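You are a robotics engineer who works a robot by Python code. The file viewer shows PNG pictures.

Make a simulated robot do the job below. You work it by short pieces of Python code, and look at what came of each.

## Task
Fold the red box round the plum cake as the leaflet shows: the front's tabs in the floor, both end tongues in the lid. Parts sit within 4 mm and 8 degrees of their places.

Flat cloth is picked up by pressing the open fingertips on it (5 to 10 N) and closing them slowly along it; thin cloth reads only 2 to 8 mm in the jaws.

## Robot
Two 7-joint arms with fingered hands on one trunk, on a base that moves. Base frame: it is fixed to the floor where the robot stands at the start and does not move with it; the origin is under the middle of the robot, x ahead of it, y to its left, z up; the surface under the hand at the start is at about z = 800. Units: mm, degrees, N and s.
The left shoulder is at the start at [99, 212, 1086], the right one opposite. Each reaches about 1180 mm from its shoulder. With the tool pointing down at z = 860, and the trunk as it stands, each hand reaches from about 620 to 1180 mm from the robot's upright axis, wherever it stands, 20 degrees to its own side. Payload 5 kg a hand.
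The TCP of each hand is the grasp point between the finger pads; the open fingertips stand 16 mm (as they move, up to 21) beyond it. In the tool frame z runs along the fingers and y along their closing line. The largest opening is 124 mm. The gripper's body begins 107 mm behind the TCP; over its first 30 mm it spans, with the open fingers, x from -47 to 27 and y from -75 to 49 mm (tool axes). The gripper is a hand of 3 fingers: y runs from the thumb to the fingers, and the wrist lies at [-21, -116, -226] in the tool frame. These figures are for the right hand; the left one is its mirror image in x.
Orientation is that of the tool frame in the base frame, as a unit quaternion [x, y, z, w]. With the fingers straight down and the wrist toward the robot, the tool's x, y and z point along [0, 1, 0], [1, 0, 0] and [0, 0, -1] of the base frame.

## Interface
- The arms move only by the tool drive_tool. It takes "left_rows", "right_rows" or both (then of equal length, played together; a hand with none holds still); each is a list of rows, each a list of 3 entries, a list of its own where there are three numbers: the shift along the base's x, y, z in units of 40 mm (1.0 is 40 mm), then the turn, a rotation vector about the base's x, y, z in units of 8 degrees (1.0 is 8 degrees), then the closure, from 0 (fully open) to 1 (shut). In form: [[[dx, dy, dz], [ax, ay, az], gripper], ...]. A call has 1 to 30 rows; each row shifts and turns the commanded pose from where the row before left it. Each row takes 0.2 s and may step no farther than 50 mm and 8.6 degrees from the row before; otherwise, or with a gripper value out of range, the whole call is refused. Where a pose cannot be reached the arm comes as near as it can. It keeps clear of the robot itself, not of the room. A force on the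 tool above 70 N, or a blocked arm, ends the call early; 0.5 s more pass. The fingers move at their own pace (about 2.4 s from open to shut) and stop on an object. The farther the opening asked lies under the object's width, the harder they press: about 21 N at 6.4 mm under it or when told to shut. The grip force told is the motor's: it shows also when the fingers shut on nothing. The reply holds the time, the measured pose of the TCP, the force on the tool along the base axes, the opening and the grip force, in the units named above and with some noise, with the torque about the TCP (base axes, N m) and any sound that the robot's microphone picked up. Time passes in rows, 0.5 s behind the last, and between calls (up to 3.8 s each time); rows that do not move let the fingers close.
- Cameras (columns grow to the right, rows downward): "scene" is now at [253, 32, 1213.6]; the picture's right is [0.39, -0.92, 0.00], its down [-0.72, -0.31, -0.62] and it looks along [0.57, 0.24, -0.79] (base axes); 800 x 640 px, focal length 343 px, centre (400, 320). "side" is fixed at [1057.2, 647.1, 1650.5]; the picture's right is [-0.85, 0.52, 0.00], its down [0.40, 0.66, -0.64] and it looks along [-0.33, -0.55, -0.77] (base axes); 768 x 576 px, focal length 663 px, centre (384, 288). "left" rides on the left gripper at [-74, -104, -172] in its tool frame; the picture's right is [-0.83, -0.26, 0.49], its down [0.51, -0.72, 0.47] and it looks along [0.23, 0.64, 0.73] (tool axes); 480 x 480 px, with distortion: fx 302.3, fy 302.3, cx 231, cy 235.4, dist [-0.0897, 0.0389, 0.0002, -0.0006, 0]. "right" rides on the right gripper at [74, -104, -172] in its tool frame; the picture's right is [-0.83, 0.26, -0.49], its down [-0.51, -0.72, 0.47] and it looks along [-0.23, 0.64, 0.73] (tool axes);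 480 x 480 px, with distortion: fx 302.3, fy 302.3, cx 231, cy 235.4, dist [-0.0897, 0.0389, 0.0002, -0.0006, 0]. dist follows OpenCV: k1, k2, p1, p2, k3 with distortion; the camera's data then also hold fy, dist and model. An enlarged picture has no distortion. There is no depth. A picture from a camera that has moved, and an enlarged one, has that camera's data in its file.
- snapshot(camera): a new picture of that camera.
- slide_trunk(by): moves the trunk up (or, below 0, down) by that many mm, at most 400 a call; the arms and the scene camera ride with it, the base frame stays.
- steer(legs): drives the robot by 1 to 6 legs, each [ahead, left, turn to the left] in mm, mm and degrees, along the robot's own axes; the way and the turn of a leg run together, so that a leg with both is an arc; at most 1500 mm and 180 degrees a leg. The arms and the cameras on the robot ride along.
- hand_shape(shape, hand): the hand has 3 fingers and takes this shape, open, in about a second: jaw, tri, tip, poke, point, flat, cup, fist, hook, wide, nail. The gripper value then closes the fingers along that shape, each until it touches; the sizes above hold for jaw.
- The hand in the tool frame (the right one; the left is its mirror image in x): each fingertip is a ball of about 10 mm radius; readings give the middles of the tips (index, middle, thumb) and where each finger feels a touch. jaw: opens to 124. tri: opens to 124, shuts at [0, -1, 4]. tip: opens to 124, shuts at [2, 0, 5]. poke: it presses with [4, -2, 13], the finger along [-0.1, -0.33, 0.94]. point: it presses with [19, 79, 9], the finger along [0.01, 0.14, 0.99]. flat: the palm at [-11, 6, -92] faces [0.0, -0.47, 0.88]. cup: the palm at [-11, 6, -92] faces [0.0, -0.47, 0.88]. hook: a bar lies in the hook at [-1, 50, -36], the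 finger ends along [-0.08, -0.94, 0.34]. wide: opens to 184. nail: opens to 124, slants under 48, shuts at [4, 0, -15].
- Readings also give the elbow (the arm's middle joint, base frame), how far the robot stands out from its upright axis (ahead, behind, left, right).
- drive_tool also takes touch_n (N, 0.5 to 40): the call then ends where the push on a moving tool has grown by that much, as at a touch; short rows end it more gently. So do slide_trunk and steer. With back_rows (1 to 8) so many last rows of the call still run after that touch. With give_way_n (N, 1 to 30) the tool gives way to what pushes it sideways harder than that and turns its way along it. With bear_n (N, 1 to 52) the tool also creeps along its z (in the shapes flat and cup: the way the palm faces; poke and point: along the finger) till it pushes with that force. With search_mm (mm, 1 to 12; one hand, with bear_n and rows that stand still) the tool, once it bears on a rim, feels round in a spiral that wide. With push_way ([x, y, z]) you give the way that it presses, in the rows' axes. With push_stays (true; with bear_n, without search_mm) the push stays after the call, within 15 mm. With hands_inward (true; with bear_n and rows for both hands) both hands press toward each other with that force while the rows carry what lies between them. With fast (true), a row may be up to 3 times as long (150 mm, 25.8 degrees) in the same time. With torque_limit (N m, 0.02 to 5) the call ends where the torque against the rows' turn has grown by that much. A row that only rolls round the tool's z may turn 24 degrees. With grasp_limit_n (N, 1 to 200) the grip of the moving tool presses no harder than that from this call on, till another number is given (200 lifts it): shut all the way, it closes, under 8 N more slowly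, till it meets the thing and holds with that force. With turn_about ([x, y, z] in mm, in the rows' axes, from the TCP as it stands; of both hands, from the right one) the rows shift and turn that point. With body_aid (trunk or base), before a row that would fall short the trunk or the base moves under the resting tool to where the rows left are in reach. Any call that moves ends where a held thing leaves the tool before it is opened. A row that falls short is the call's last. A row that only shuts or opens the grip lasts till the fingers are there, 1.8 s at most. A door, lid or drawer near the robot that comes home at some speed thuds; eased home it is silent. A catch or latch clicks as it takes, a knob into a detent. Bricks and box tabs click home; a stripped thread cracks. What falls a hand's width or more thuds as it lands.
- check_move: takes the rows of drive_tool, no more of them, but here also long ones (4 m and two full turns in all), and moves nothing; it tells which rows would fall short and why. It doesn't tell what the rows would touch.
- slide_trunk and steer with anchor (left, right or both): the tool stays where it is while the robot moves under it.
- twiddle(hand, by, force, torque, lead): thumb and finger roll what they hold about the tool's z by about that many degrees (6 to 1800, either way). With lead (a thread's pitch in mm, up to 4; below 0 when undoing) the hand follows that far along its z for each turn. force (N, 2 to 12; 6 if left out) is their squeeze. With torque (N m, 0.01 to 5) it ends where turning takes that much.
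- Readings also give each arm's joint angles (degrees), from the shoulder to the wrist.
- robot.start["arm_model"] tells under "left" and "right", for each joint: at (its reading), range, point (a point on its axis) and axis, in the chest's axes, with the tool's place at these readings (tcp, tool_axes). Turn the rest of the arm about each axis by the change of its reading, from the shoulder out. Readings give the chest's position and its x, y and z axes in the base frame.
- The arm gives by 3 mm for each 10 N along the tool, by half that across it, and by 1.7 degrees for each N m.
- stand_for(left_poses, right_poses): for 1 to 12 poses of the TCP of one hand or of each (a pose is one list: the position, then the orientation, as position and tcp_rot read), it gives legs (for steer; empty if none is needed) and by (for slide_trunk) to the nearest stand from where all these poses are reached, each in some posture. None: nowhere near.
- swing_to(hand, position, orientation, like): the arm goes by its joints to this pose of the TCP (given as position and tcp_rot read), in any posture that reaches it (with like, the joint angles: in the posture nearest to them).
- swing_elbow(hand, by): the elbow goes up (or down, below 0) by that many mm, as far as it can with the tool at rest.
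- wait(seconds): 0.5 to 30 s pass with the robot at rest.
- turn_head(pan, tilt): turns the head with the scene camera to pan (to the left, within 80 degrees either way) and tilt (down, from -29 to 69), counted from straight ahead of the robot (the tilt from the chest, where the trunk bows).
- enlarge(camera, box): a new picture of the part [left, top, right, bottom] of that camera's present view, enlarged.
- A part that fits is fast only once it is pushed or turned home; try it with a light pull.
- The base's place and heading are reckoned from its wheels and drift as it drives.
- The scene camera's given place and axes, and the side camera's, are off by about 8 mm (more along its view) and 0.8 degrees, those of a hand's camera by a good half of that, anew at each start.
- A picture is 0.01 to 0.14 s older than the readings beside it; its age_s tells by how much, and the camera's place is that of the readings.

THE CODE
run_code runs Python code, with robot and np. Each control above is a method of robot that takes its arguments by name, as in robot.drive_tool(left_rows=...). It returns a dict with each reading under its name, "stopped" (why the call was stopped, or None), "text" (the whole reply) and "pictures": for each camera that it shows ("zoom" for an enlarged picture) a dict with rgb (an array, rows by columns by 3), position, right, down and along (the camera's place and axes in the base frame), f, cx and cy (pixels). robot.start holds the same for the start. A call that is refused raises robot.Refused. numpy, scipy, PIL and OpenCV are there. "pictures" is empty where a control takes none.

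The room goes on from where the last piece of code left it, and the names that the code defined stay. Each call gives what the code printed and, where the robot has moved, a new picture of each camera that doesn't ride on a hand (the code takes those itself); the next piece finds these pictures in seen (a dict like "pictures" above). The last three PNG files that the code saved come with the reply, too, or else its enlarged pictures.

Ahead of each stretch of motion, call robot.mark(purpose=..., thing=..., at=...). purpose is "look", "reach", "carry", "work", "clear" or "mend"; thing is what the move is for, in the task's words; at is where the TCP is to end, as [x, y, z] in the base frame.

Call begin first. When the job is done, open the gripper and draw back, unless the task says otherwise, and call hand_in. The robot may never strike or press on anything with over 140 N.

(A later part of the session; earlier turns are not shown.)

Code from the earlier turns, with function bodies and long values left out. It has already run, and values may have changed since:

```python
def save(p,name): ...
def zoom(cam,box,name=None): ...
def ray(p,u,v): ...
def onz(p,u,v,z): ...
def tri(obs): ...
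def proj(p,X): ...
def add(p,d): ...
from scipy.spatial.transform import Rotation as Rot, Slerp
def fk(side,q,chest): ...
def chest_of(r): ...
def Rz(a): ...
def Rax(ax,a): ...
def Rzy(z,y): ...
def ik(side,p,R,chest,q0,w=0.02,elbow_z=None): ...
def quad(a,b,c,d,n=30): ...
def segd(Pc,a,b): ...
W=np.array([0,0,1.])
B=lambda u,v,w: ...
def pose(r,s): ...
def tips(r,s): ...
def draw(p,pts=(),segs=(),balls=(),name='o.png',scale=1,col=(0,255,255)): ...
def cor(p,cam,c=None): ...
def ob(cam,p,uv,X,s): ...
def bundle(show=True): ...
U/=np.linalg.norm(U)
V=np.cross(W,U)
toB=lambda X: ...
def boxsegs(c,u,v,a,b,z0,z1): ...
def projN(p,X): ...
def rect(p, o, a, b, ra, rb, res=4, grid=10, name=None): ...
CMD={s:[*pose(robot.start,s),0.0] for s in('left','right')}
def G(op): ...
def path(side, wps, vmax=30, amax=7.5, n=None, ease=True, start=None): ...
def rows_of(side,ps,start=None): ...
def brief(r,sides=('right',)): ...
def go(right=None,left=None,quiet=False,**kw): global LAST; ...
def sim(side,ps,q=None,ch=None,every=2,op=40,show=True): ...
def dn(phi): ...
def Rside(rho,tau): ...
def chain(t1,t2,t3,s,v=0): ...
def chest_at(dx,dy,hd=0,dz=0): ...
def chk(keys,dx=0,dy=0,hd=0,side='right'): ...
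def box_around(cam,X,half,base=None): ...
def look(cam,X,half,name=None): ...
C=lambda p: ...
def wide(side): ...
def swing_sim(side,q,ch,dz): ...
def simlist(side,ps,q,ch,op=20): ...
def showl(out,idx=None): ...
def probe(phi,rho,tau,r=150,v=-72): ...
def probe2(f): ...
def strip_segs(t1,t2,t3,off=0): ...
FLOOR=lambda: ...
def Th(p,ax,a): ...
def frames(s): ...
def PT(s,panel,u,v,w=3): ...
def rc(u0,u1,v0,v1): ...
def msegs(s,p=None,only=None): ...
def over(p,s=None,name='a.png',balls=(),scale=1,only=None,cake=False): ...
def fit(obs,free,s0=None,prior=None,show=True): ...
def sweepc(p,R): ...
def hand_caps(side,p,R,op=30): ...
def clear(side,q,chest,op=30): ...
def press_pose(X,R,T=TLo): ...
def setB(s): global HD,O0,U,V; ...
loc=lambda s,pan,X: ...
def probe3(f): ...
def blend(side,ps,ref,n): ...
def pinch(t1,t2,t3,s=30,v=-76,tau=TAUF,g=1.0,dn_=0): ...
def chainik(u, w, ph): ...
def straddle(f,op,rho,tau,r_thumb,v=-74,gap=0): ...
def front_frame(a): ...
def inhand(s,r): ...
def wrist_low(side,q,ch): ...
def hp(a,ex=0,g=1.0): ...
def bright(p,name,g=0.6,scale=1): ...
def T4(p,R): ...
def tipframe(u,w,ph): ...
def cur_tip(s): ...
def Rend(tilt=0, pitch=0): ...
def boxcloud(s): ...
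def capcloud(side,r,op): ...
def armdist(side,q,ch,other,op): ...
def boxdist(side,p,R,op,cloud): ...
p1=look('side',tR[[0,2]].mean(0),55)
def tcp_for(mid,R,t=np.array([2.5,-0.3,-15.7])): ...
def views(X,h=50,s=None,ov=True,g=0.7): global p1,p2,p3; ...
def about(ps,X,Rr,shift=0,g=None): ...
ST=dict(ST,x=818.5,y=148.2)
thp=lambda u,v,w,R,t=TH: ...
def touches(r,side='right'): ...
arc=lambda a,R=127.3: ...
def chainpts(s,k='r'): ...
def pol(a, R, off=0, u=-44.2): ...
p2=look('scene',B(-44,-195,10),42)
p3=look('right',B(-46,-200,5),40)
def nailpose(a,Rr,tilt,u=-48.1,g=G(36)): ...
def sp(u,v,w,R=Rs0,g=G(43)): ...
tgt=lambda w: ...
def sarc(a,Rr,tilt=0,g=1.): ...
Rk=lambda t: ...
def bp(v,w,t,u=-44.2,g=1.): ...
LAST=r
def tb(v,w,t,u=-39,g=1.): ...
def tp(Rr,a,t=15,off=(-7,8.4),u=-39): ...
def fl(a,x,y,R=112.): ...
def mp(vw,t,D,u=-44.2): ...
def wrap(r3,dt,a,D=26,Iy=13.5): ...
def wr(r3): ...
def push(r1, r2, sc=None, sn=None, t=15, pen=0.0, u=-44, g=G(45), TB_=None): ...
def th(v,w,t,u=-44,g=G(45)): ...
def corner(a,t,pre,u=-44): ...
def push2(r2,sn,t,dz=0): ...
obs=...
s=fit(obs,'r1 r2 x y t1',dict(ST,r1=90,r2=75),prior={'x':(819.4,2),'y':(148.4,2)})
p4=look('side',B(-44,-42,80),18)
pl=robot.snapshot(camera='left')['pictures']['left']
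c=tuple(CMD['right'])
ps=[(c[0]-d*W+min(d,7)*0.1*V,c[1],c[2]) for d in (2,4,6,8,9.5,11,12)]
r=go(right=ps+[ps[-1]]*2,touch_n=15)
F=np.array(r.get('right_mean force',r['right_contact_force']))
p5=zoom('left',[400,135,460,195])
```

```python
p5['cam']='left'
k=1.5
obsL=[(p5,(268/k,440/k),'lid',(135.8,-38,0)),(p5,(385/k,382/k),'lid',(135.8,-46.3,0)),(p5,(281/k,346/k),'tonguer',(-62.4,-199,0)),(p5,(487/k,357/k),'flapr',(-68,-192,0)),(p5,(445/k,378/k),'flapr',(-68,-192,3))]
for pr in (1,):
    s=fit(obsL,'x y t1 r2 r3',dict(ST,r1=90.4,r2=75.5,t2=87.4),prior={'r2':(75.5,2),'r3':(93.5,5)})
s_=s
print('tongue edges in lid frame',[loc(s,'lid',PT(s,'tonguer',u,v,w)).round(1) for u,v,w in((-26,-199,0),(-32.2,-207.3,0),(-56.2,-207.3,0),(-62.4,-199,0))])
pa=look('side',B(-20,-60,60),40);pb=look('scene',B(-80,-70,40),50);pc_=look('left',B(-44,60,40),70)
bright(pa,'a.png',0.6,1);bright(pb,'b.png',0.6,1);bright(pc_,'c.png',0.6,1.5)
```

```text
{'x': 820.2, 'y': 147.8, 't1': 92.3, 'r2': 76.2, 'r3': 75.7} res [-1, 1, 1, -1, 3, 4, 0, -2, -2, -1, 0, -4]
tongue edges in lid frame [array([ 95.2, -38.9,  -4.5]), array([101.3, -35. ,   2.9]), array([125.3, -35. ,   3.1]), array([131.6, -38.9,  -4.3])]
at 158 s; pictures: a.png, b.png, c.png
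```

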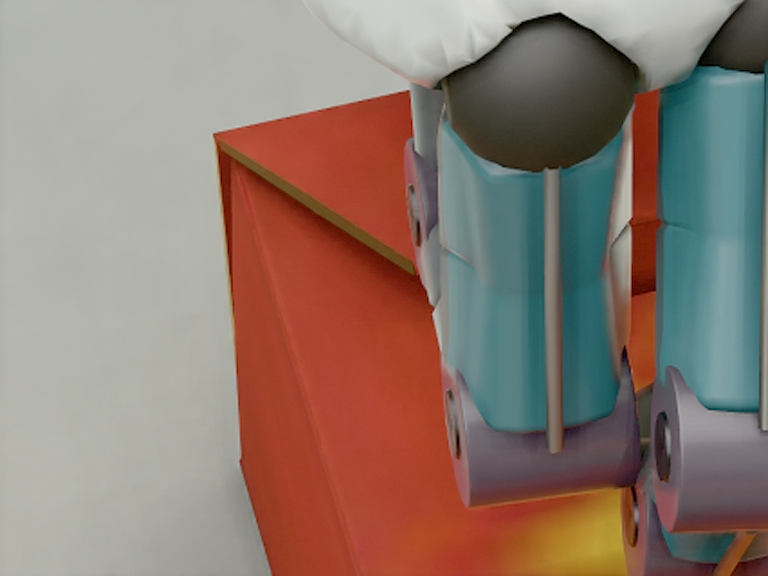

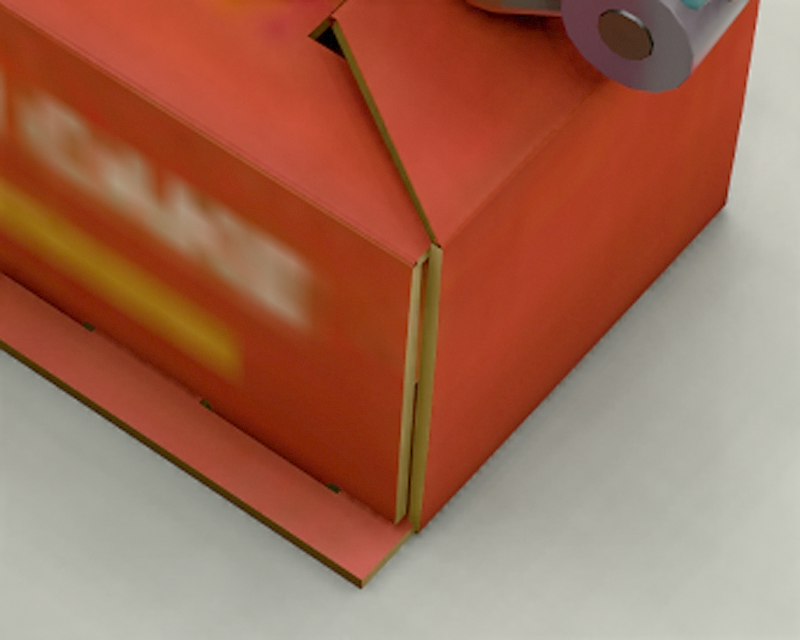

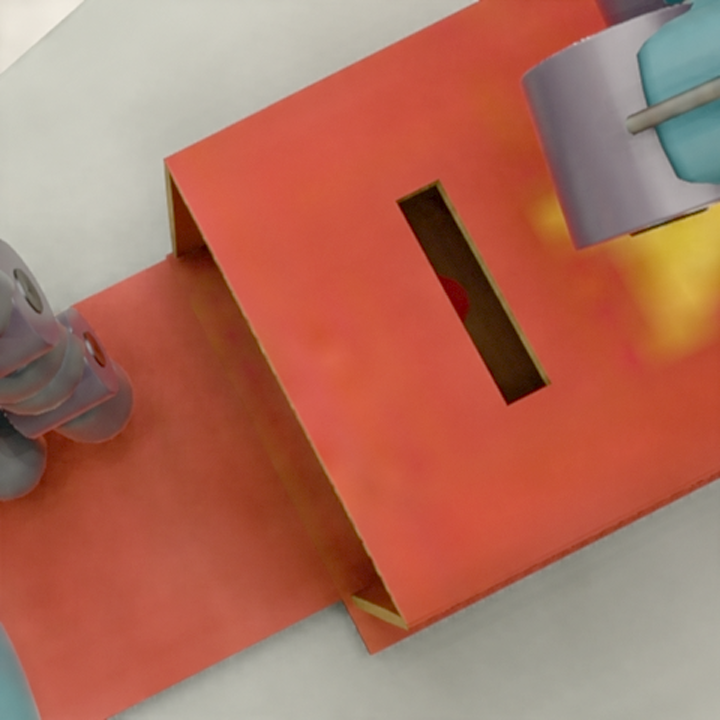

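```python
print(toB(np.array(p5['position'])))
s1=fit([obsL[0],obsL[1],obsL[3],obsL[4]],'x y t1 r2',dict(ST,r1=90.4,r2=75.5,t2=87.4))
for r3 in (60,70,80,93):
    s_=dict(s1,r3=r3);print(r3,[(proj(C(p5),PT(s_,'tonguer',u,v,0))*1.5).round() for u,v in((-62.4,-192),(-62.4,-199),(-56.2,-207.3))],loc(s_,'lid',PT(s_,'tonguer',-56.2,-207.3,0)).round(1))
q_=dict(p5);q_['rgb']=255*(p5['rgb']/255.)**0.6
over(q_,dict(s1,r3=93),'a.png',scale=1.5,only=['lid','tonguer','flapr'])
p6=zoom('left',[412,152,436,176]);bright(p6,'b.png',0.5,1.5)
```

```text
[-68.8 106.6 274.3]
{'x': 820.1, 'y': 147.9, 't1': 92.2, 'r2': 76.1} res [-1, 1, 1, -1, 1, -1, -1, 0]
60 [array([410., 287.]), array([283., 355.]), array([ 88., 345.])] [125.5 -31.9   0.3]
70 [array([405., 290.]), array([284., 355.]), array([ 98., 341.])] [125.5 -33.8   2.1]
80 [array([401., 292.]), array([290., 352.]), array([116., 333.])] [125.4 -36.    3.6]
93 [array([395., 295.]), array([303., 346.]), array([149., 318.])] [125.4 -39.2   5. ]
at 158 s; pictures: a.png, b.png
```

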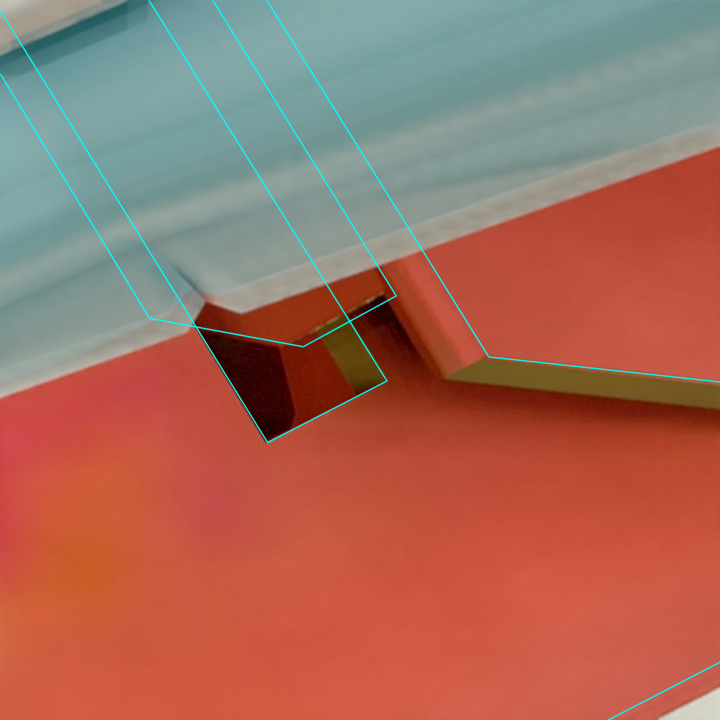

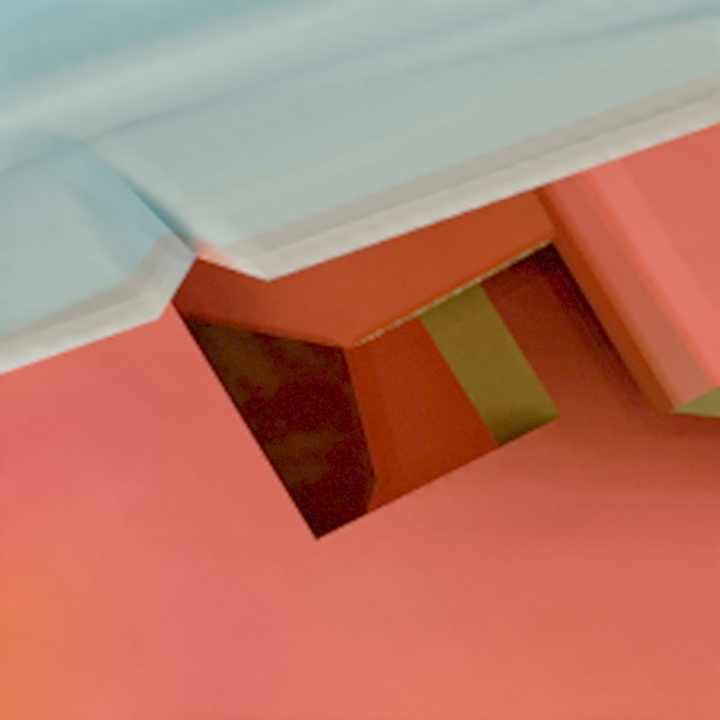

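```python
c=tuple(CMD['right']);Xc=B(-45,-51,84.3)
ps=[about(c,Xc,Rax(U,-a),shift=-d*W) for a,d in [(3,0),(7,0),(10.5,0),(13,0.2),(14.5,0.6),(15.5,1.3),(16.3,2.2),(17,3)]]
print([toB(p+R@np.array([2.4,32.1,-15.8])).round(1) for p,R,g in ps])
robot.mark(purpose='mend',thing="red box's lid",at=ps[-1][0].tolist())
r=go(right=ps+[ps[-1]]*2)
print([toB(t) for t in tips(r,'right')],touches(r),r['right_fingertips'])
def split(r):
    F=np.array(r.get('right_mean force',r['right_contact_force']));T=np.array(r['right_wrist_torque']);print('F box',(F@U).round(1),(F@V).round(1),(F@W).round(1),'T box',(T@U).round(2),(T@V).round(2),(T@W).round(2),'tcp',toB(pose(r,'right')[0]).round(1))
split(r)
def lidviews():
    global p1,p2,p5
    p1=look('side',B(-20,-60,60),40);p2=look('scene',B(-50,-30,78),55);p5=zoom('left',[395,130,465,200]);p5['cam']='left'
    bright(p1,'a.png',0.6,1);bright(p2,'b.png',0.7,1);bright(p5,'c.png',0.6,1.5)
lidviews()
```

```text
[array([-44.1,   6. ,  96.9]), array([-44.1,   6.7,  92.9]), array([-44.1,   7.1,  89.3]), array([-44.1,   7.3,  86.6]), array([-44.1,   7.4,  84.7]), array([-44.1,   7.4,  83. ]), array([-44.1,   7.4,  81.2]), array([-44.1,   7.3,  79.7])]
t 160.0 stopped: None
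right [772.7 135.4 874.7] err [0.8 2.4 3.9] 1.3 F [-2.1, -1.6, 14.2] T [0.4, -0.06, 0.09] op 43.5 gf 0.0 q [92.1, 12.7, -89.8, 85.2, 73.9, -58.5, -1.5] elb [618.1, -348.8, 1165.4]
  > left_mean force: [1.62, 3.26, 17.19]
  > left_still pressing with: 17
  > left_touch: [-, [22.4, 75.0, 15.7], -]
  > right_mean force: [-2.28, -0.78, 12.8]
  > right_touch: [[6.6, 35.2, -5.7], -, [-2.5, -24.9, -5.9]]
  > right joints allow a turn about the tool's z of: [140.0, -120.0]
[array([-44.8,   8.5,  84.2]), array([-28.2, -18.7, 131.1]), array([-45. , -53.7,  96.8])] [array([-48.1,  10.8,  73.9]), array([-39.2, -48.2,  85.1])] [[3.3, 31.0, -15.4], [-13.3, -4.3, -56.6], [3.3, -32.4, -16.4]]
F box -2.0 -1.4 12.8 T box 0.4 0.05 0.09 tcp [-41.6 -24.8  74.7]
at 160 s; pictures: scene, side, a.png, b.png, c.png
```

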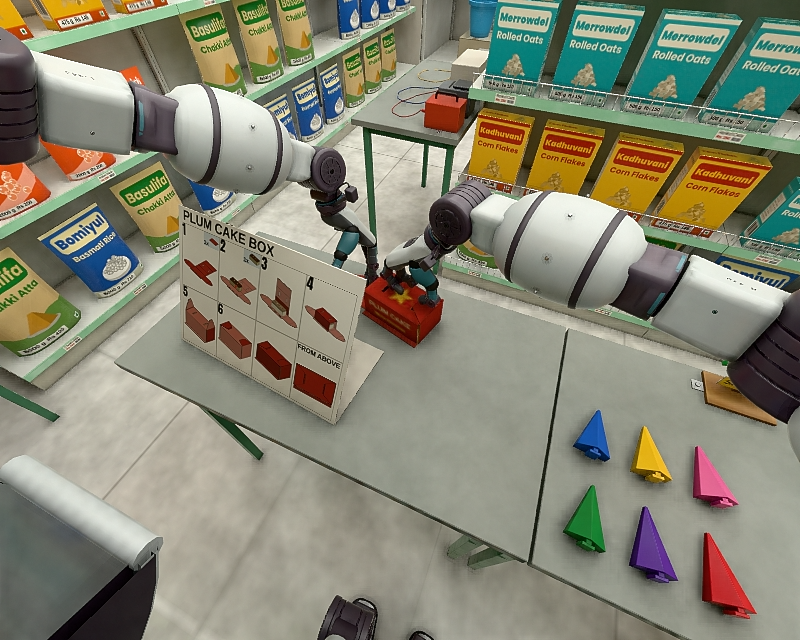

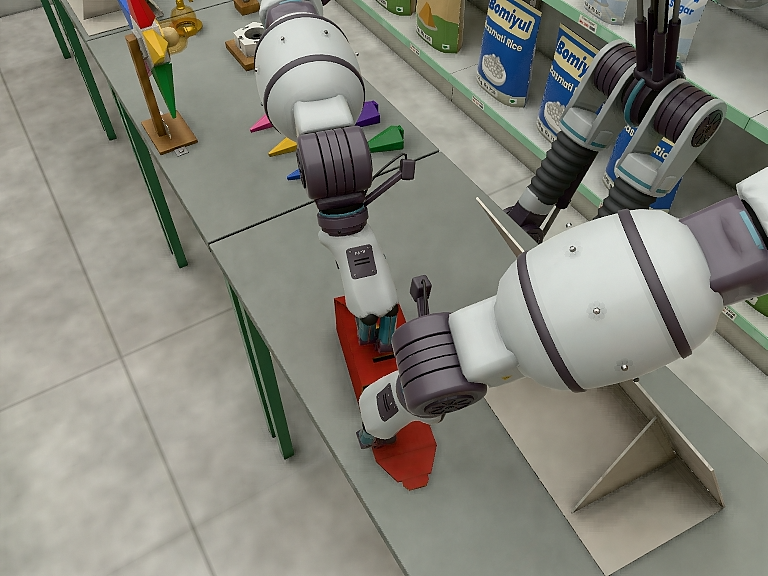

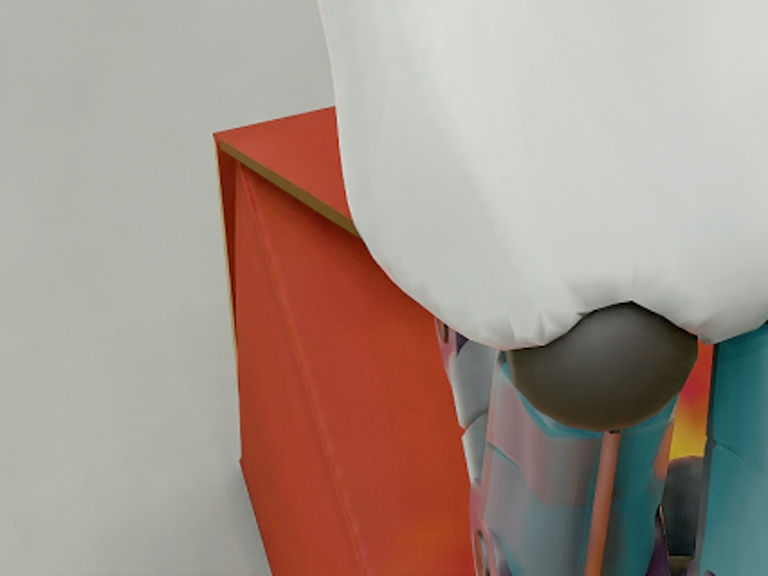

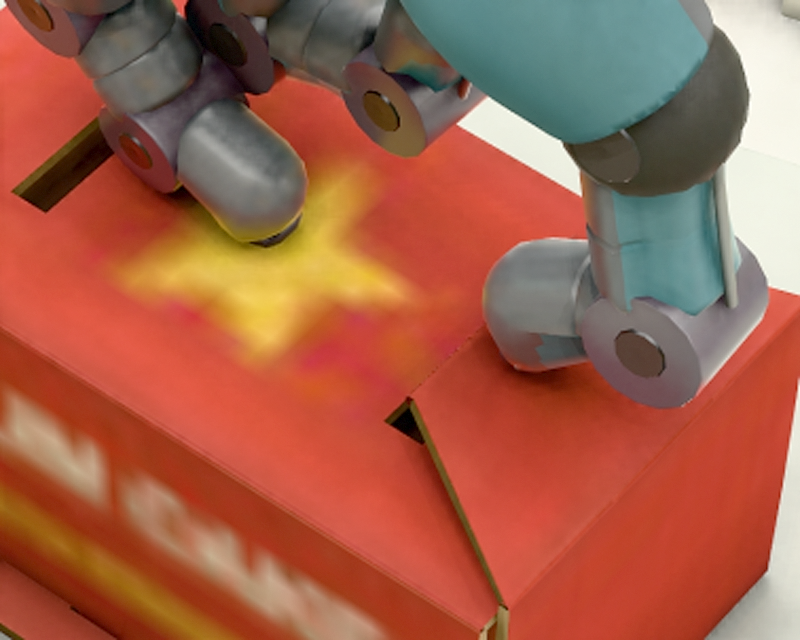

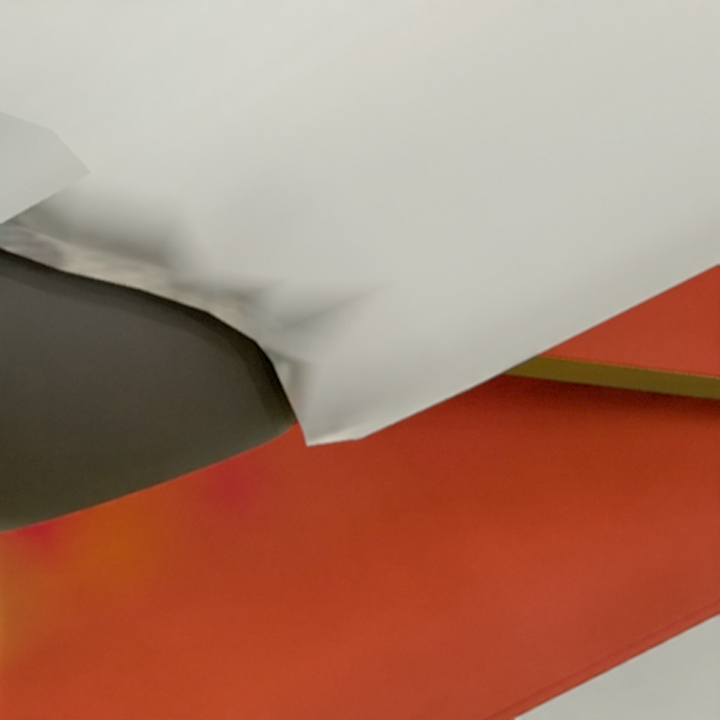

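```python
c=tuple(CMD['right']);Xt=B(-43,-48,84);Xi=B(-47,10,75)
ps=[about(about(c,Xi,Rax(U,b)),Xt,Rz(-a),shift=-dv*V) for a,b,dv in [(1.2,0.4,0.5),(2.5,0.8,1),(3.8,1.2,1.5),(5,1.5,1.5)]]
robot.mark(purpose='mend',thing="red box's lid",at=ps[-1][0].tolist())
r=go(right=ps+[ps[-1]]*2)
print([toB(t) for t in tips(r,'right')],touches(r),r['right_fingertips']);split(r)
lidviews()
```

```text
t 161.5 stopped: None
right [773.4 133.8 875.1] err [0.2 2.7 5.3] 1.3 F [-4.9, -0.4, 16.3] T [0.19, 0.0, 0.16] op 44.5 gf 0.1 q [92.0, 13.7, -90.3, 86.8, 71.0, -57.1, 4.6] elb [617.1, -356.1, 1165.3]
  > left_mean force: [2.5, 2.73, 16.3]
  > left_still pressing with: 17
  > left_touch: [-, [20.9, 74.8, 15.4], -]
  > right_mean force: [-4.34, -0.22, 14.88]
  > right_touch: [[7.8, 29.9, -4.6], -, [-2.6, -25.2, -6.3]]
  > right joints allow a turn about the tool's z of: [140.0, -130.0]
[array([-40.4,   8.3,  85.1]), array([-26.8, -22.5, 131.6]), array([-45.7, -55.8,  97.4])] [array([-45.8,   4.6,  74.9]), array([-39.9, -50.2,  85.4])] [[2.7, 32.3, -15.4], [-13.3, -4.3, -56.6], [2.7, -33.1, -17.2]]
F box -4.1 -1.4 14.9 T box 0.18 0.05 0.16 tcp [-40.5 -26.2  75.1]
at 162 s; pictures: scene, side, a.png, b.png, c.png
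```

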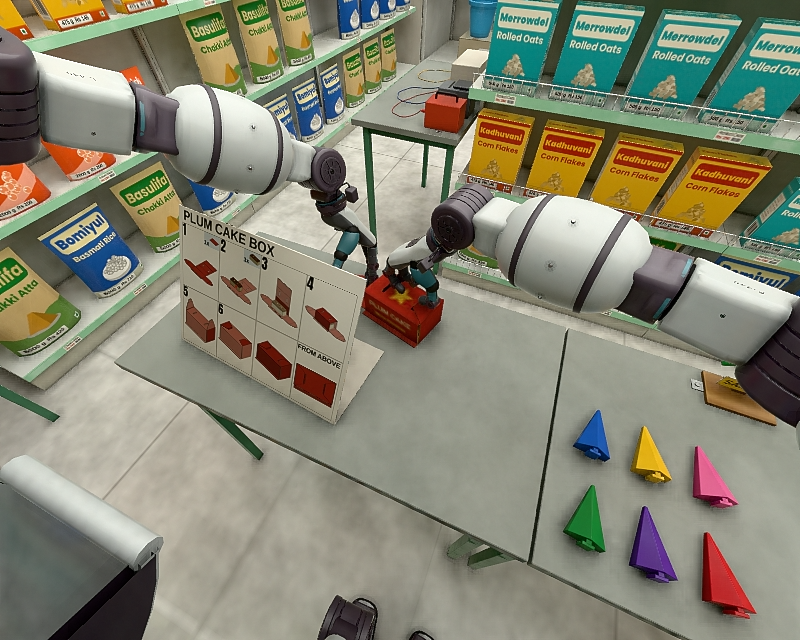

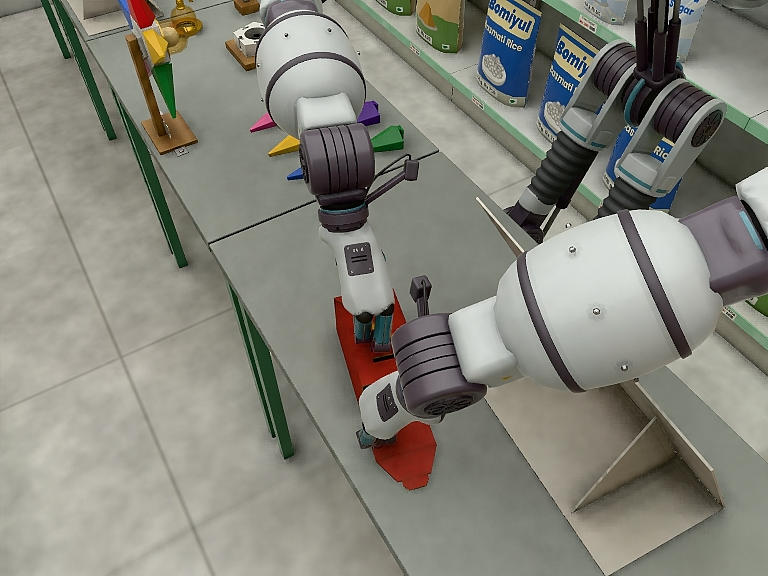

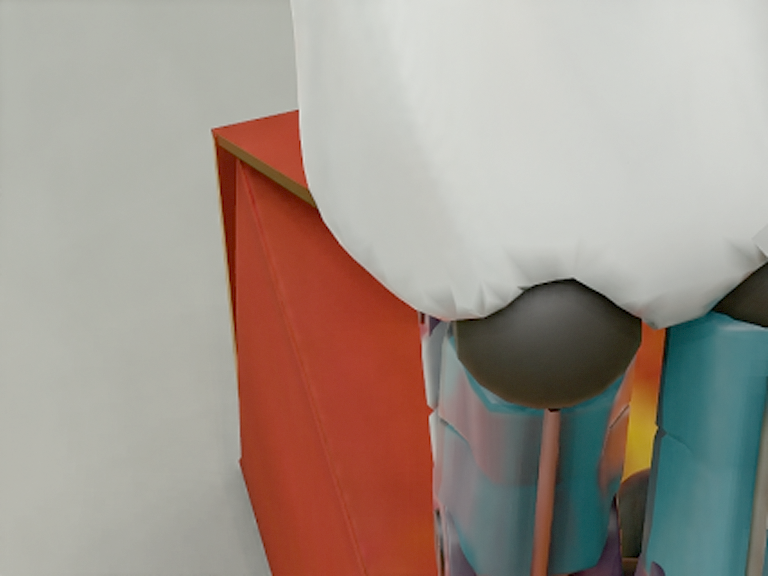

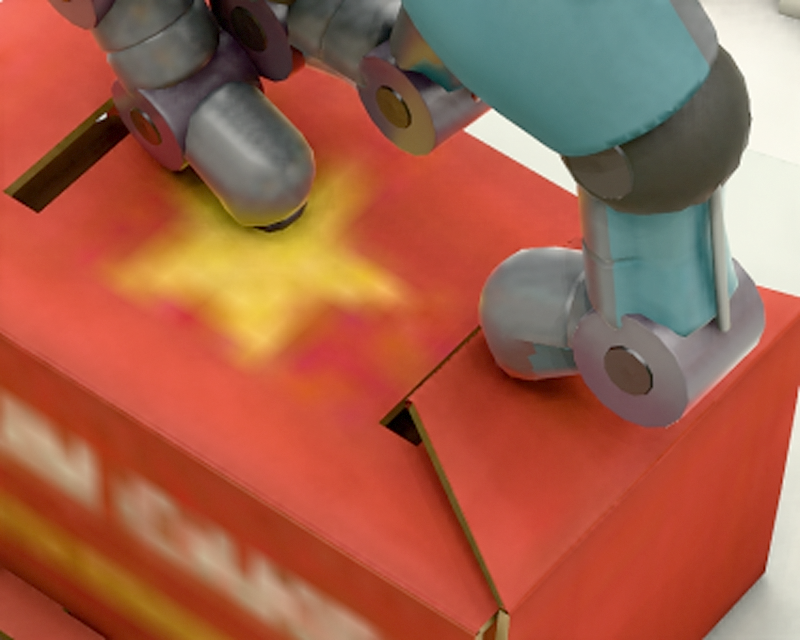

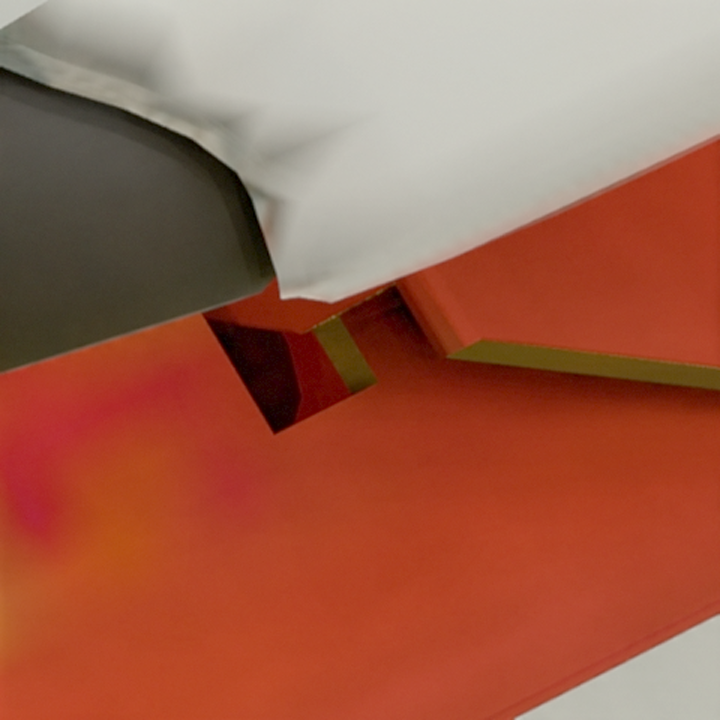

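```python
pl,Rl=pose(LAST,'left');ch=chest_of(LAST);ql=np.array(LAST['left_joint angles']);qr=np.array(LAST['right_joint angles'])
print([toB(t) for t in tips(LAST,'left')],np.array([U,V,W])@Rl)
print('now',clear('left',ql,ch,124))
def Rsq(al,roll=0):
    a=np.radians(al);return Rax(U,roll)@Rzy(-U*np.sin(a)-W*np.cos(a),U*np.cos(a)-W*np.sin(a))
def lsq(al,v,roll=0,g=0.,up=0):
    R=Rsq(al,roll);M=B(-45.7,v,48.5+up);return (M-R@np.array([0,0,3.5]),R,g)
def caps_of(side,q,op):
    p,R,pts,_=fk(side,q,ch);c=hand_caps(side,p,R,op);d=pts[3]-pts[5];d/=np.linalg.norm(d);c['bulge']=(pts[5]+d*150,pts[5]+d*180,80);return c
c=(pose(LAST,'right')[0],CMD['right'][1],G(45));Xt=B(-43,-50,85)
for tl in (15,25):
    pr=about(c,Xt,Rax(U,tl+10)@Rz(5));q2,e=ik('right',pr[0],pr[1],ch,qr,w=0.01);oth=caps_of('right',q2,45)
    for al,roll in ((26.5,0),(26.5,-12),(32,-12),(26.5,-20)):
        ps=path('left',[(pl+8*W+10*U,Rl,0.),lsq(al,115,roll,up=3),lsq(al,60,roll)],start=(pl,Rl,0.))
        out=simlist('left',ps,ql,ch,124);print(tl,al,roll,len(ps),out[-1][0].round(),out[-1][2].round(),min(o[3] for o in out),out[-1][3],armdist('left',out[-1][0],ch,oth,124),[toB(ps[-1][0]+ps[-1][1]@np.array(t)).round().tolist() for t in LAST['left_fingertips']])
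```

```text
[array([-24.7, 109.4,  21.2]), array([-26.7, 132.5,  13. ]), array([-143. ,  132.6,  100.1])] [[-0.   0.8 -0.6]
 [ 1.  -0.1 -0.2]
 [-0.3 -0.6 -0.8]]
now ({'stand': (40, 'bulge'), 'lant': (669, 'cam'), 'pyr': (530, 'fing2'), 'table': (87, 'palm')}, array([ 470.8,  507.9, 1325.2]))
15 26.5 0 6 [ 122.   45. -134.   95.   90.  -45.   34.] [ 512.  465. 1361.] (50, 'bulge') (56, 'bulge') (4, 'palm', 'fing1') [[18.0, 51.0, 17.0], [18.0, 76.0, 14.0], [-109.0, 60.0, 82.0]]
15 26.5 -12 5 [ 117.   50. -129.   91.  106.  -43.   17.] [ 492.  488. 1333.] (41, 'bulge') (41, 'bulge') (22, 'palm', 'fing1') [[18.0, 45.0, 19.0], [18.0, 69.0, 12.0], [-109.0, 67.0, 82.0]]
15 32 -12 5 [ 116.   47. -128.   86.  110.  -49.   13.] [ 508.  472. 1329.] (50, 'bulge') (52, 'bulge') (24, 'thumb1', 'fing1') [[15.0, 44.0, 13.0], [14.0, 67.0, 6.0], [-106.0, 68.0, 87.0]]
15 26.5 -20 5 [ 113.   52. -124.   87.  117.  -44.    6.] [ 481.  499. 1309.] (27, 'bulge') (27, 'bulge') (33, 'palm', 'fing1') [[18.0, 41.0, 21.0], [18.0, 63.0, 11.0], [-109.0, 71.0, 80.0]]
25 26.5 0 6 [ 122.   45. -134.   95.   90.  -45.   34.] [ 512.  465. 1361.] (50, 'bulge') (56, 'bulge') (11, 'palm', 'fing1') [[18.0, 51.0, 17.0], [18.0, 76.0, 14.0], [-109.0, 60.0, 82.0]]
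25 26.5 -12 5 [ 117.   50. -129.   91.  106.  -43.   17.] [ 492.  488. 1333.] (41, 'bulge') (41, 'bulge') (32, 'palm', 'fing1') [[18.0, 45.0, 19.0], [18.0, 69.0, 12.0], [-109.0, 67.0, 82.0]]
25 32 -12 5 [ 116.   47. -128.   86.  110.  -49.   13.] [ 508.  472. 1329.] (50, 'bulge') (52, 'bulge') (34, 'thumb1', 'fing1') [[15.0, 44.0, 13.0], [14.0, 67.0, 6.0], [-106.0, 68.0, 87.0]]
25 26.5 -20 5 [ 113.   52. -124.   87.  117.  -44.    6.] [ 481.  499. 1309.] (27, 'bulge') (27, 'bulge') (44, 'palm', 'fing1') [[18.0, 41.0, 21.0], [18.0, 63.0, 11.0], [-109.0, 71.0, 80.0]]
at 162 s; pictures: none, as the robot has not moved
```

```python
pr0,Rr0=pose(LAST,'right');NTt=np.array([-2.5,-25,-6]);print(toB(pr0+Rr0@NTt))
def rp(t,yaw,X): R=Rz(yaw)@Rend(t);return (X-R@np.array([2.7,-25,-6]),R,G(45))
Xn=B(-45,-51,85)
for t,yaw in ((7,0),(7,10),(7,20),(7,-10),(7,-25),(7,35)):
    pr=rp(t,yaw,Xn);q2,e=ik('right',pr[0],pr[1],ch,qr,w=0.01);oth=caps_of('right',q2,45)
    for al,roll,v in ((24,-12,60),(24,-16,60)):
        ps=path('left',[(pl+8*W+10*U,Rl,0.),lsq(al,115,roll,up=3),lsq(al,v,roll,up=1.5)],start=(pl,Rl,0.))
        out=simlist('left',ps,ql,ch,124);print(t,yaw,al,roll,min(o[3] for o in out),armdist('left',out[-1][0],ch,oth,110),min(clear('right',q2,ch,45)[0].values()),[toB(ps[-1][0]+ps[-1][1]@np.array(t_)).round().tolist() for t_ in LAST['left_fingertips']])
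```

```text
[-40. -50.  85.]
7 0 24 -12 (37, 'bulge') (16, 'palm', 'fing1') (112, 'thumb1') [[20.0, 46.0, 23.0], [19.0, 69.0, 16.0], [-111.0, 66.0, 80.0]]
7 0 24 -16 (30, 'bulge') (21, 'palm', 'fing1') (112, 'thumb1') [[20.0, 44.0, 24.0], [19.0, 67.0, 15.0], [-111.0, 68.0, 80.0]]
7 10 24 -12 (37, 'bulge') (19, 'thumb1', 'fing1') (112, 'thumb1') [[20.0, 46.0, 23.0], [19.0, 69.0, 16.0], [-111.0, 66.0, 80.0]]
7 10 24 -16 (30, 'bulge') (24, 'thumb1', 'fing1') (112, 'thumb1') [[20.0, 44.0, 24.0], [19.0, 67.0, 15.0], [-111.0, 68.0, 80.0]]
7 20 24 -12 (37, 'bulge') (17, 'thumb1', 'fing1') (112, 'thumb1') [[20.0, 46.0, 23.0], [19.0, 69.0, 16.0], [-111.0, 66.0, 80.0]]
7 20 24 -16 (30, 'bulge') (23, 'thumb1', 'fing1') (112, 'thumb1') [[20.0, 44.0, 24.0], [19.0, 67.0, 15.0], [-111.0, 68.0, 80.0]]
7 -10 24 -12 (37, 'bulge') (13, 'palm', 'fing1') (98, 'cam') [[20.0, 46.0, 23.0], [19.0, 69.0, 16.0], [-111.0, 66.0, 80.0]]
7 -10 24 -16 (30, 'bulge') (18, 'palm', 'fing1') (98, 'cam') [[20.0, 44.0, 24.0], [19.0, 67.0, 15.0], [-111.0, 68.0, 80.0]]
7 -25 24 -12 (37, 'bulge') (15, 'palm', 'fing1') (67, 'cam') [[20.0, 46.0, 23.0], [19.0, 69.0, 16.0], [-111.0, 66.0, 80.0]]
7 -25 24 -16 (30, 'bulge') (21, 'palm', 'fing1') (67, 'cam') [[20.0, 44.0, 24.0], [19.0, 67.0, 15.0], [-111.0, 68.0, 80.0]]
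7 35 24 -12 (37, 'bulge') (22, 'thumb1', 'fing1') (102, 'fing2') [[20.0, 46.0, 23.0], [19.0, 69.0, 16.0], [-111.0, 66.0, 80.0]]
7 35 24 -16 (30, 'bulge') (27, 'thumb1', 'fing1') (102, 'fing2') [[20.0, 44.0, 24.0], [19.0, 67.0, 15.0], [-111.0, 68.0, 80.0]]
at 162 s; pictures: none, as the robot has not moved
```

```python
RA=Rax(U,15.5)@Rz(5)@CMD['right'][1];pA=np.array([772.4,135.,881.2])+0.3*W
c=tuple(CMD['right']);NTt=np.array([2.7,-25,-6]);X1=c[0]+c[1]@NTt;X2=pA+RA@NTt;print(toB(X1),toB(X2))
sl=Slerp([0,1],Rot.from_matrix([c[1],RA]))
pr=[((1-f)*X1+f*X2-sl(f).as_matrix()@NTt,sl(f).as_matrix(),G(45)) for f in (0.12,0.33,0.58,0.8,0.94,1)]
CMD['left']=[pl+4*Rl[:,2],Rl,0.]
pL=path('left',[(pl+9*W+6*U,Rl,0.),lsq(24,118,-12,up=5)],n=6)
for p,R,g in pL: print([toB(p+R@np.array(t_)).round().tolist() for t_ in LAST['left_fingertips']])
robot.mark(purpose='mend',thing="red box's sleeve",at=pL[-1][0].tolist())
r=go(right=pr,left=pL)
print([toB(t) for t in tips(r,'right')],touches(r));split(r)
print([toB(t) for t in tips(r,'left')],clear('left',np.array(r['left_joint angles']),chest_of(r),124))
```

```text
[-44.9 -52.1  80.2] [-44.7 -50.7  85.2]
[[-23.0, 109.0, 26.0], [-25.0, 132.0, 17.0], [-142.0, 132.0, 105.0]]
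[[-17.0, 110.0, 31.0], [-19.0, 133.0, 22.0], [-136.0, 133.0, 109.0]]
[[-7.0, 109.0, 33.0], [-9.0, 133.0, 25.0], [-130.0, 132.0, 105.0]]
[[4.0, 108.0, 33.0], [3.0, 131.0, 26.0], [-123.0, 129.0, 99.0]]
[[13.0, 106.0, 31.0], [12.0, 129.0, 23.0], [-116.0, 126.0, 91.0]]
[[20.0, 104.0, 27.0], [19.0, 127.0, 19.0], [-111.0, 124.0, 84.0]]
t 164.1 stopped: None
right [774.1 137.1 880.9] err [ 1.7  2.1 -0.6] 0.6 F [0.0, -0.9, 4.1] T [-0.09, 0.04, 0.01] op 46.7 gf 0.0 q [87.4, 20.0, -86.3, 92.3, 70.9, -44.2, -3.5] elb [592.2, -410.8, 1135.7]
left [810.3 274.5 852.5] err [ 2.4 -0.  -4.1] 2.3 F [0.1, 0.7, 0.3] T [-0.03, 0.0, 0.0] op 124.0 gf 0.1 q [113.8, 53.8, -122.8, 85.9, 107.0, -47.3, 9.0] elb [473.9, 508.9, 1310.9]
  > right_touch: [-, -, [-2.9, -28.2, -5.6]]
  > left joints allow a turn about the tool's z of: [110.0, -170.0]
  > right joints allow a turn about the tool's z of: [160.0, -150.0]
[array([-43.5,   7.8,  99.4]), array([-27.4, -32.6, 136.8]), array([-43.3, -58.9,  94.3])] [array([-37.8, -51.4,  83.7])]
F box 0.2 -0.9 4.1 T box -0.1 0.01 0.01 tcp [-40.7 -22.8  80.9]
[array([ 20.8, 103.6,  20.3]), array([ 21.4, 126.1,  13.5]), array([-107.4,  125.3,   82.2])] ({'stand': (34, 'bulge'), 'lant': (653, 'cam'), 'pyr': (525, 'fing2'), 'table': (87, 'palm')}, array([ 472.4,  511.4, 1310.1]))
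at 164 s; pictures: scene, side
```

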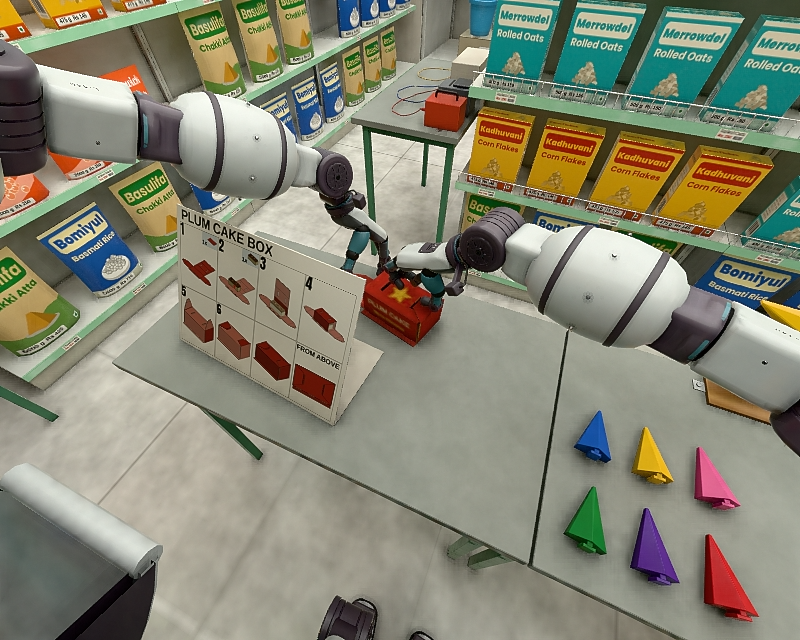

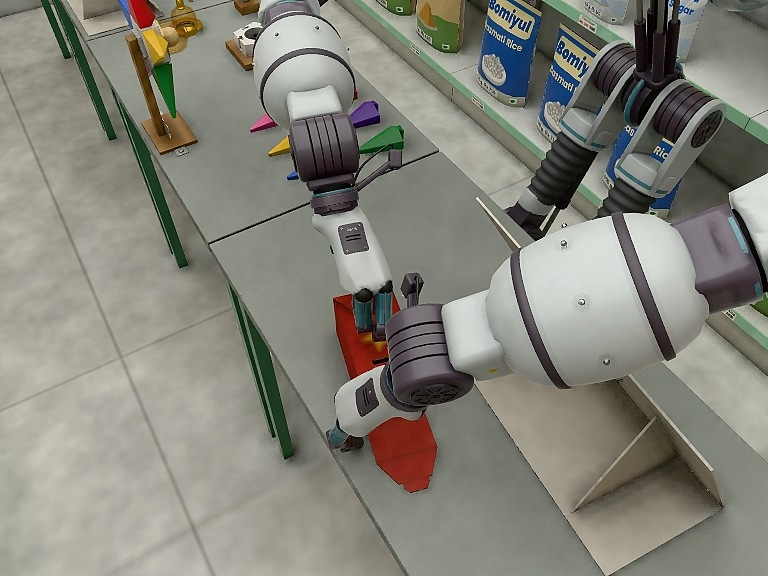

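```python
p1=look('side',B(-44,40,40),150);p2=look('scene',B(-44,0,40),110);over(p1,dict(ST,r1=90.4,r2=76,t1=92,t2=88),'a.png');over(p2,dict(ST,r1=90.4,r2=76,t1=92,t2=88),'b.png')
pl=robot.snapshot(camera='left')['pictures']['left'];bright(pl,'c.png',0.7,1.5)
pl,Rl=pose(LAST,'left');ql=np.array(LAST['left_joint angles']);ch=chest_of(LAST)
ps=path('left',[lsq(24,60,-12,up=1.5)],start=(pl,Rl,0.))
out=simlist('left',ps,ql,ch,124);showl(out)
```

```text
    0 e0.0 [ 114   53 -123   88  105  -46   12] [ 475  509 1313] (34, 'bulge')
    1 e0.0 [ 115   53 -124   91  102  -44   17] [ 477  507 1317] (33, 'bulge')
    2 e0.0 [ 116   53 -125   93  100  -43   20] [ 480  505 1319] (32, 'bulge')
at 164 s; pictures: a.png, b.png, c.png
```

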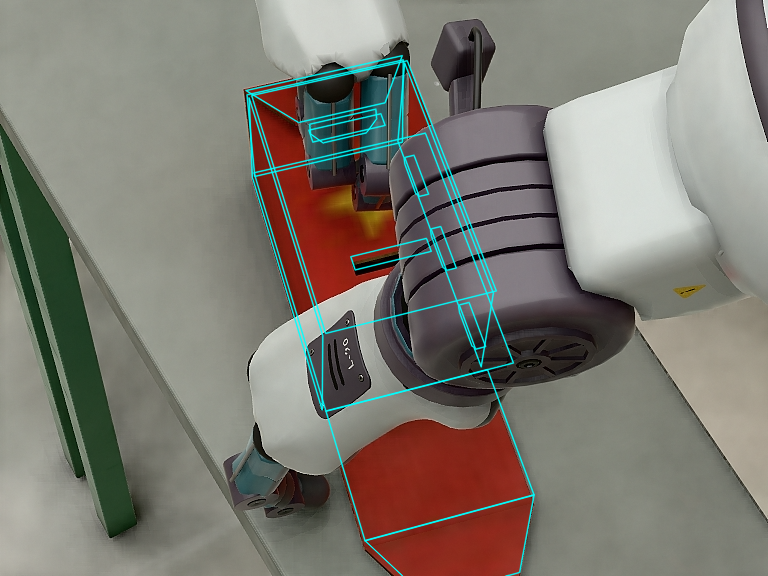

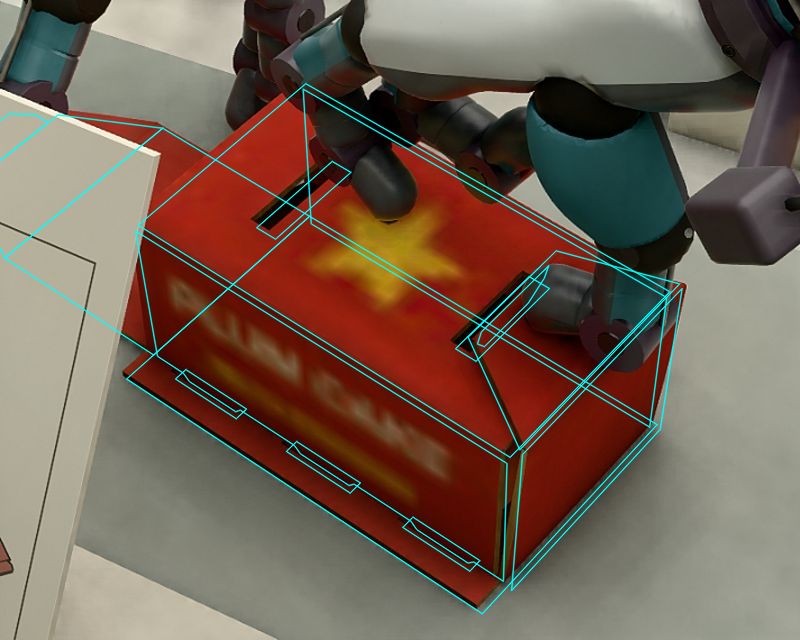

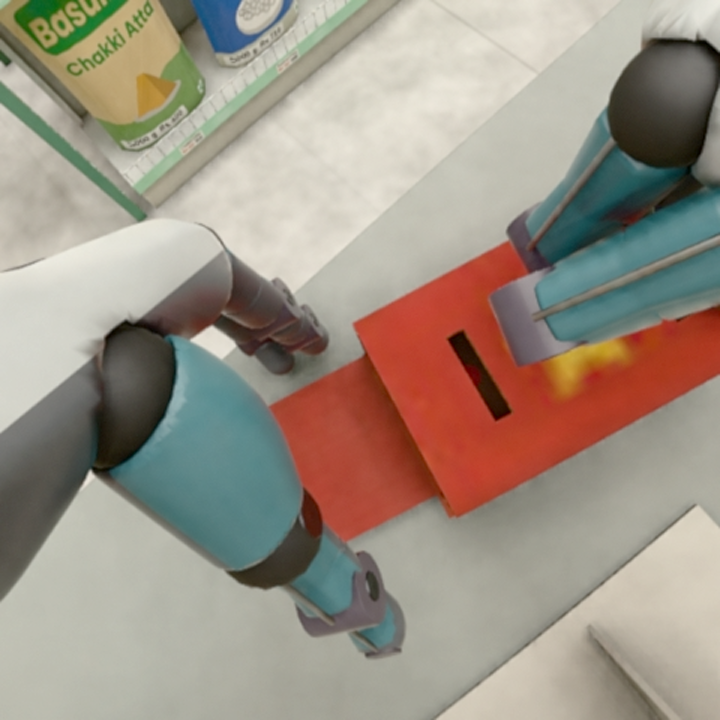

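```python
obs=[(p2,(123,374),'floor',(-102.6,80,0)),(p2,(478,606),'floor',(-102.6,-80,0)),(p2,(656,424),'endr',(0,-80,0)),(p2,(451,343),'lid',(135.8,-38,0)),(p2,(251,221),'lid',(135.8,46.3,0)),(p2,(686,285),'endr',(0,-155,0)),(p2,(158,123),'endl',(0,155,3)),(p1,(244,91),'endr',(0,-155,0)),(p1,(365,543),'endl',(0,155,3)),(p1,(534,497),'endl',(-88.2,155,3))]
s=fit(obs,'x y yaw r1',dict(ST,r1=90,r2=76,t1=92,t2=88,t3=92.4))
ST.update(s);setB(ST)
CMD['left']=[pl,Rl,0.]
pL=path('left',[lsq(24,60,-12,up=1.5)],n=5)
robot.mark(purpose='mend',thing="red box's sleeve",at=pL[-1][0].tolist())
r=go(left=pL,touch_n=None) if False else go(left=pL)
print([toB(t) for t in tips(r,'left')],clear('left',np.array(r['left_joint angles']),chest_of(r),124))
print([toB(t) for t in tips(r,'right')],touches(r));split(r)
p2=look('scene',B(-44,0,60),90);bright(p2,'b.png',0.7,1)
pl_=robot.snapshot(camera='left')['pictures']['left'];bright(pl_,'c.png',0.7,1.5)
```

```text
{'x': 821.4, 'y': 150.9, 'yaw': -15.1, 'r1': 88.0} res [0, 5, 0, 5, -1, -2, 0, -1, 1, 1, -1, 1, 0, 0, -2, -1, 0, 3, 0, 3]
t 165.4 stopped: None
left [792.9 220.1 853.1] err [-1.5 -0.9 -0. ] 0.3 F [-0.2, -0.3, 0.5] T [0.01, 0.0, 0.03] op 124.0 gf 0.1 q [112.3, 53.4, -121.0, 92.8, 98.2, -44.4, 20.0] elb [474.8, 512.1, 1310.5]
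  > right_touch: [-, -, [-2.9, -25.2, -5.9]]
  > left joints allow a turn about the tool's z of: [160.0, -180.0]
[array([18.6, 44.2, 23.5]), array([19.4, 66.8, 16.9]), array([-112.2,   65.1,   80.1])] ({'stand': (28, 'bulge'), 'lant': (602, 'cam'), 'pyr': (468, 'fing2'), 'table': (91, 'palm')}, array([ 472.2,  509.4, 1309.6]))
[array([-44.7,   5.1,  99.4]), array([-28.9, -35.4, 136.8]), array([-44.6, -59.3,  92.9])] [array([-39.3, -51.2,  84.3])]
F box 0.6 -0.4 4.6 T box -0.13 -0.02 0.0 tcp [-42.1 -25.6  80.9]
at 165 s; pictures: scene, side, b.png, c.png
```

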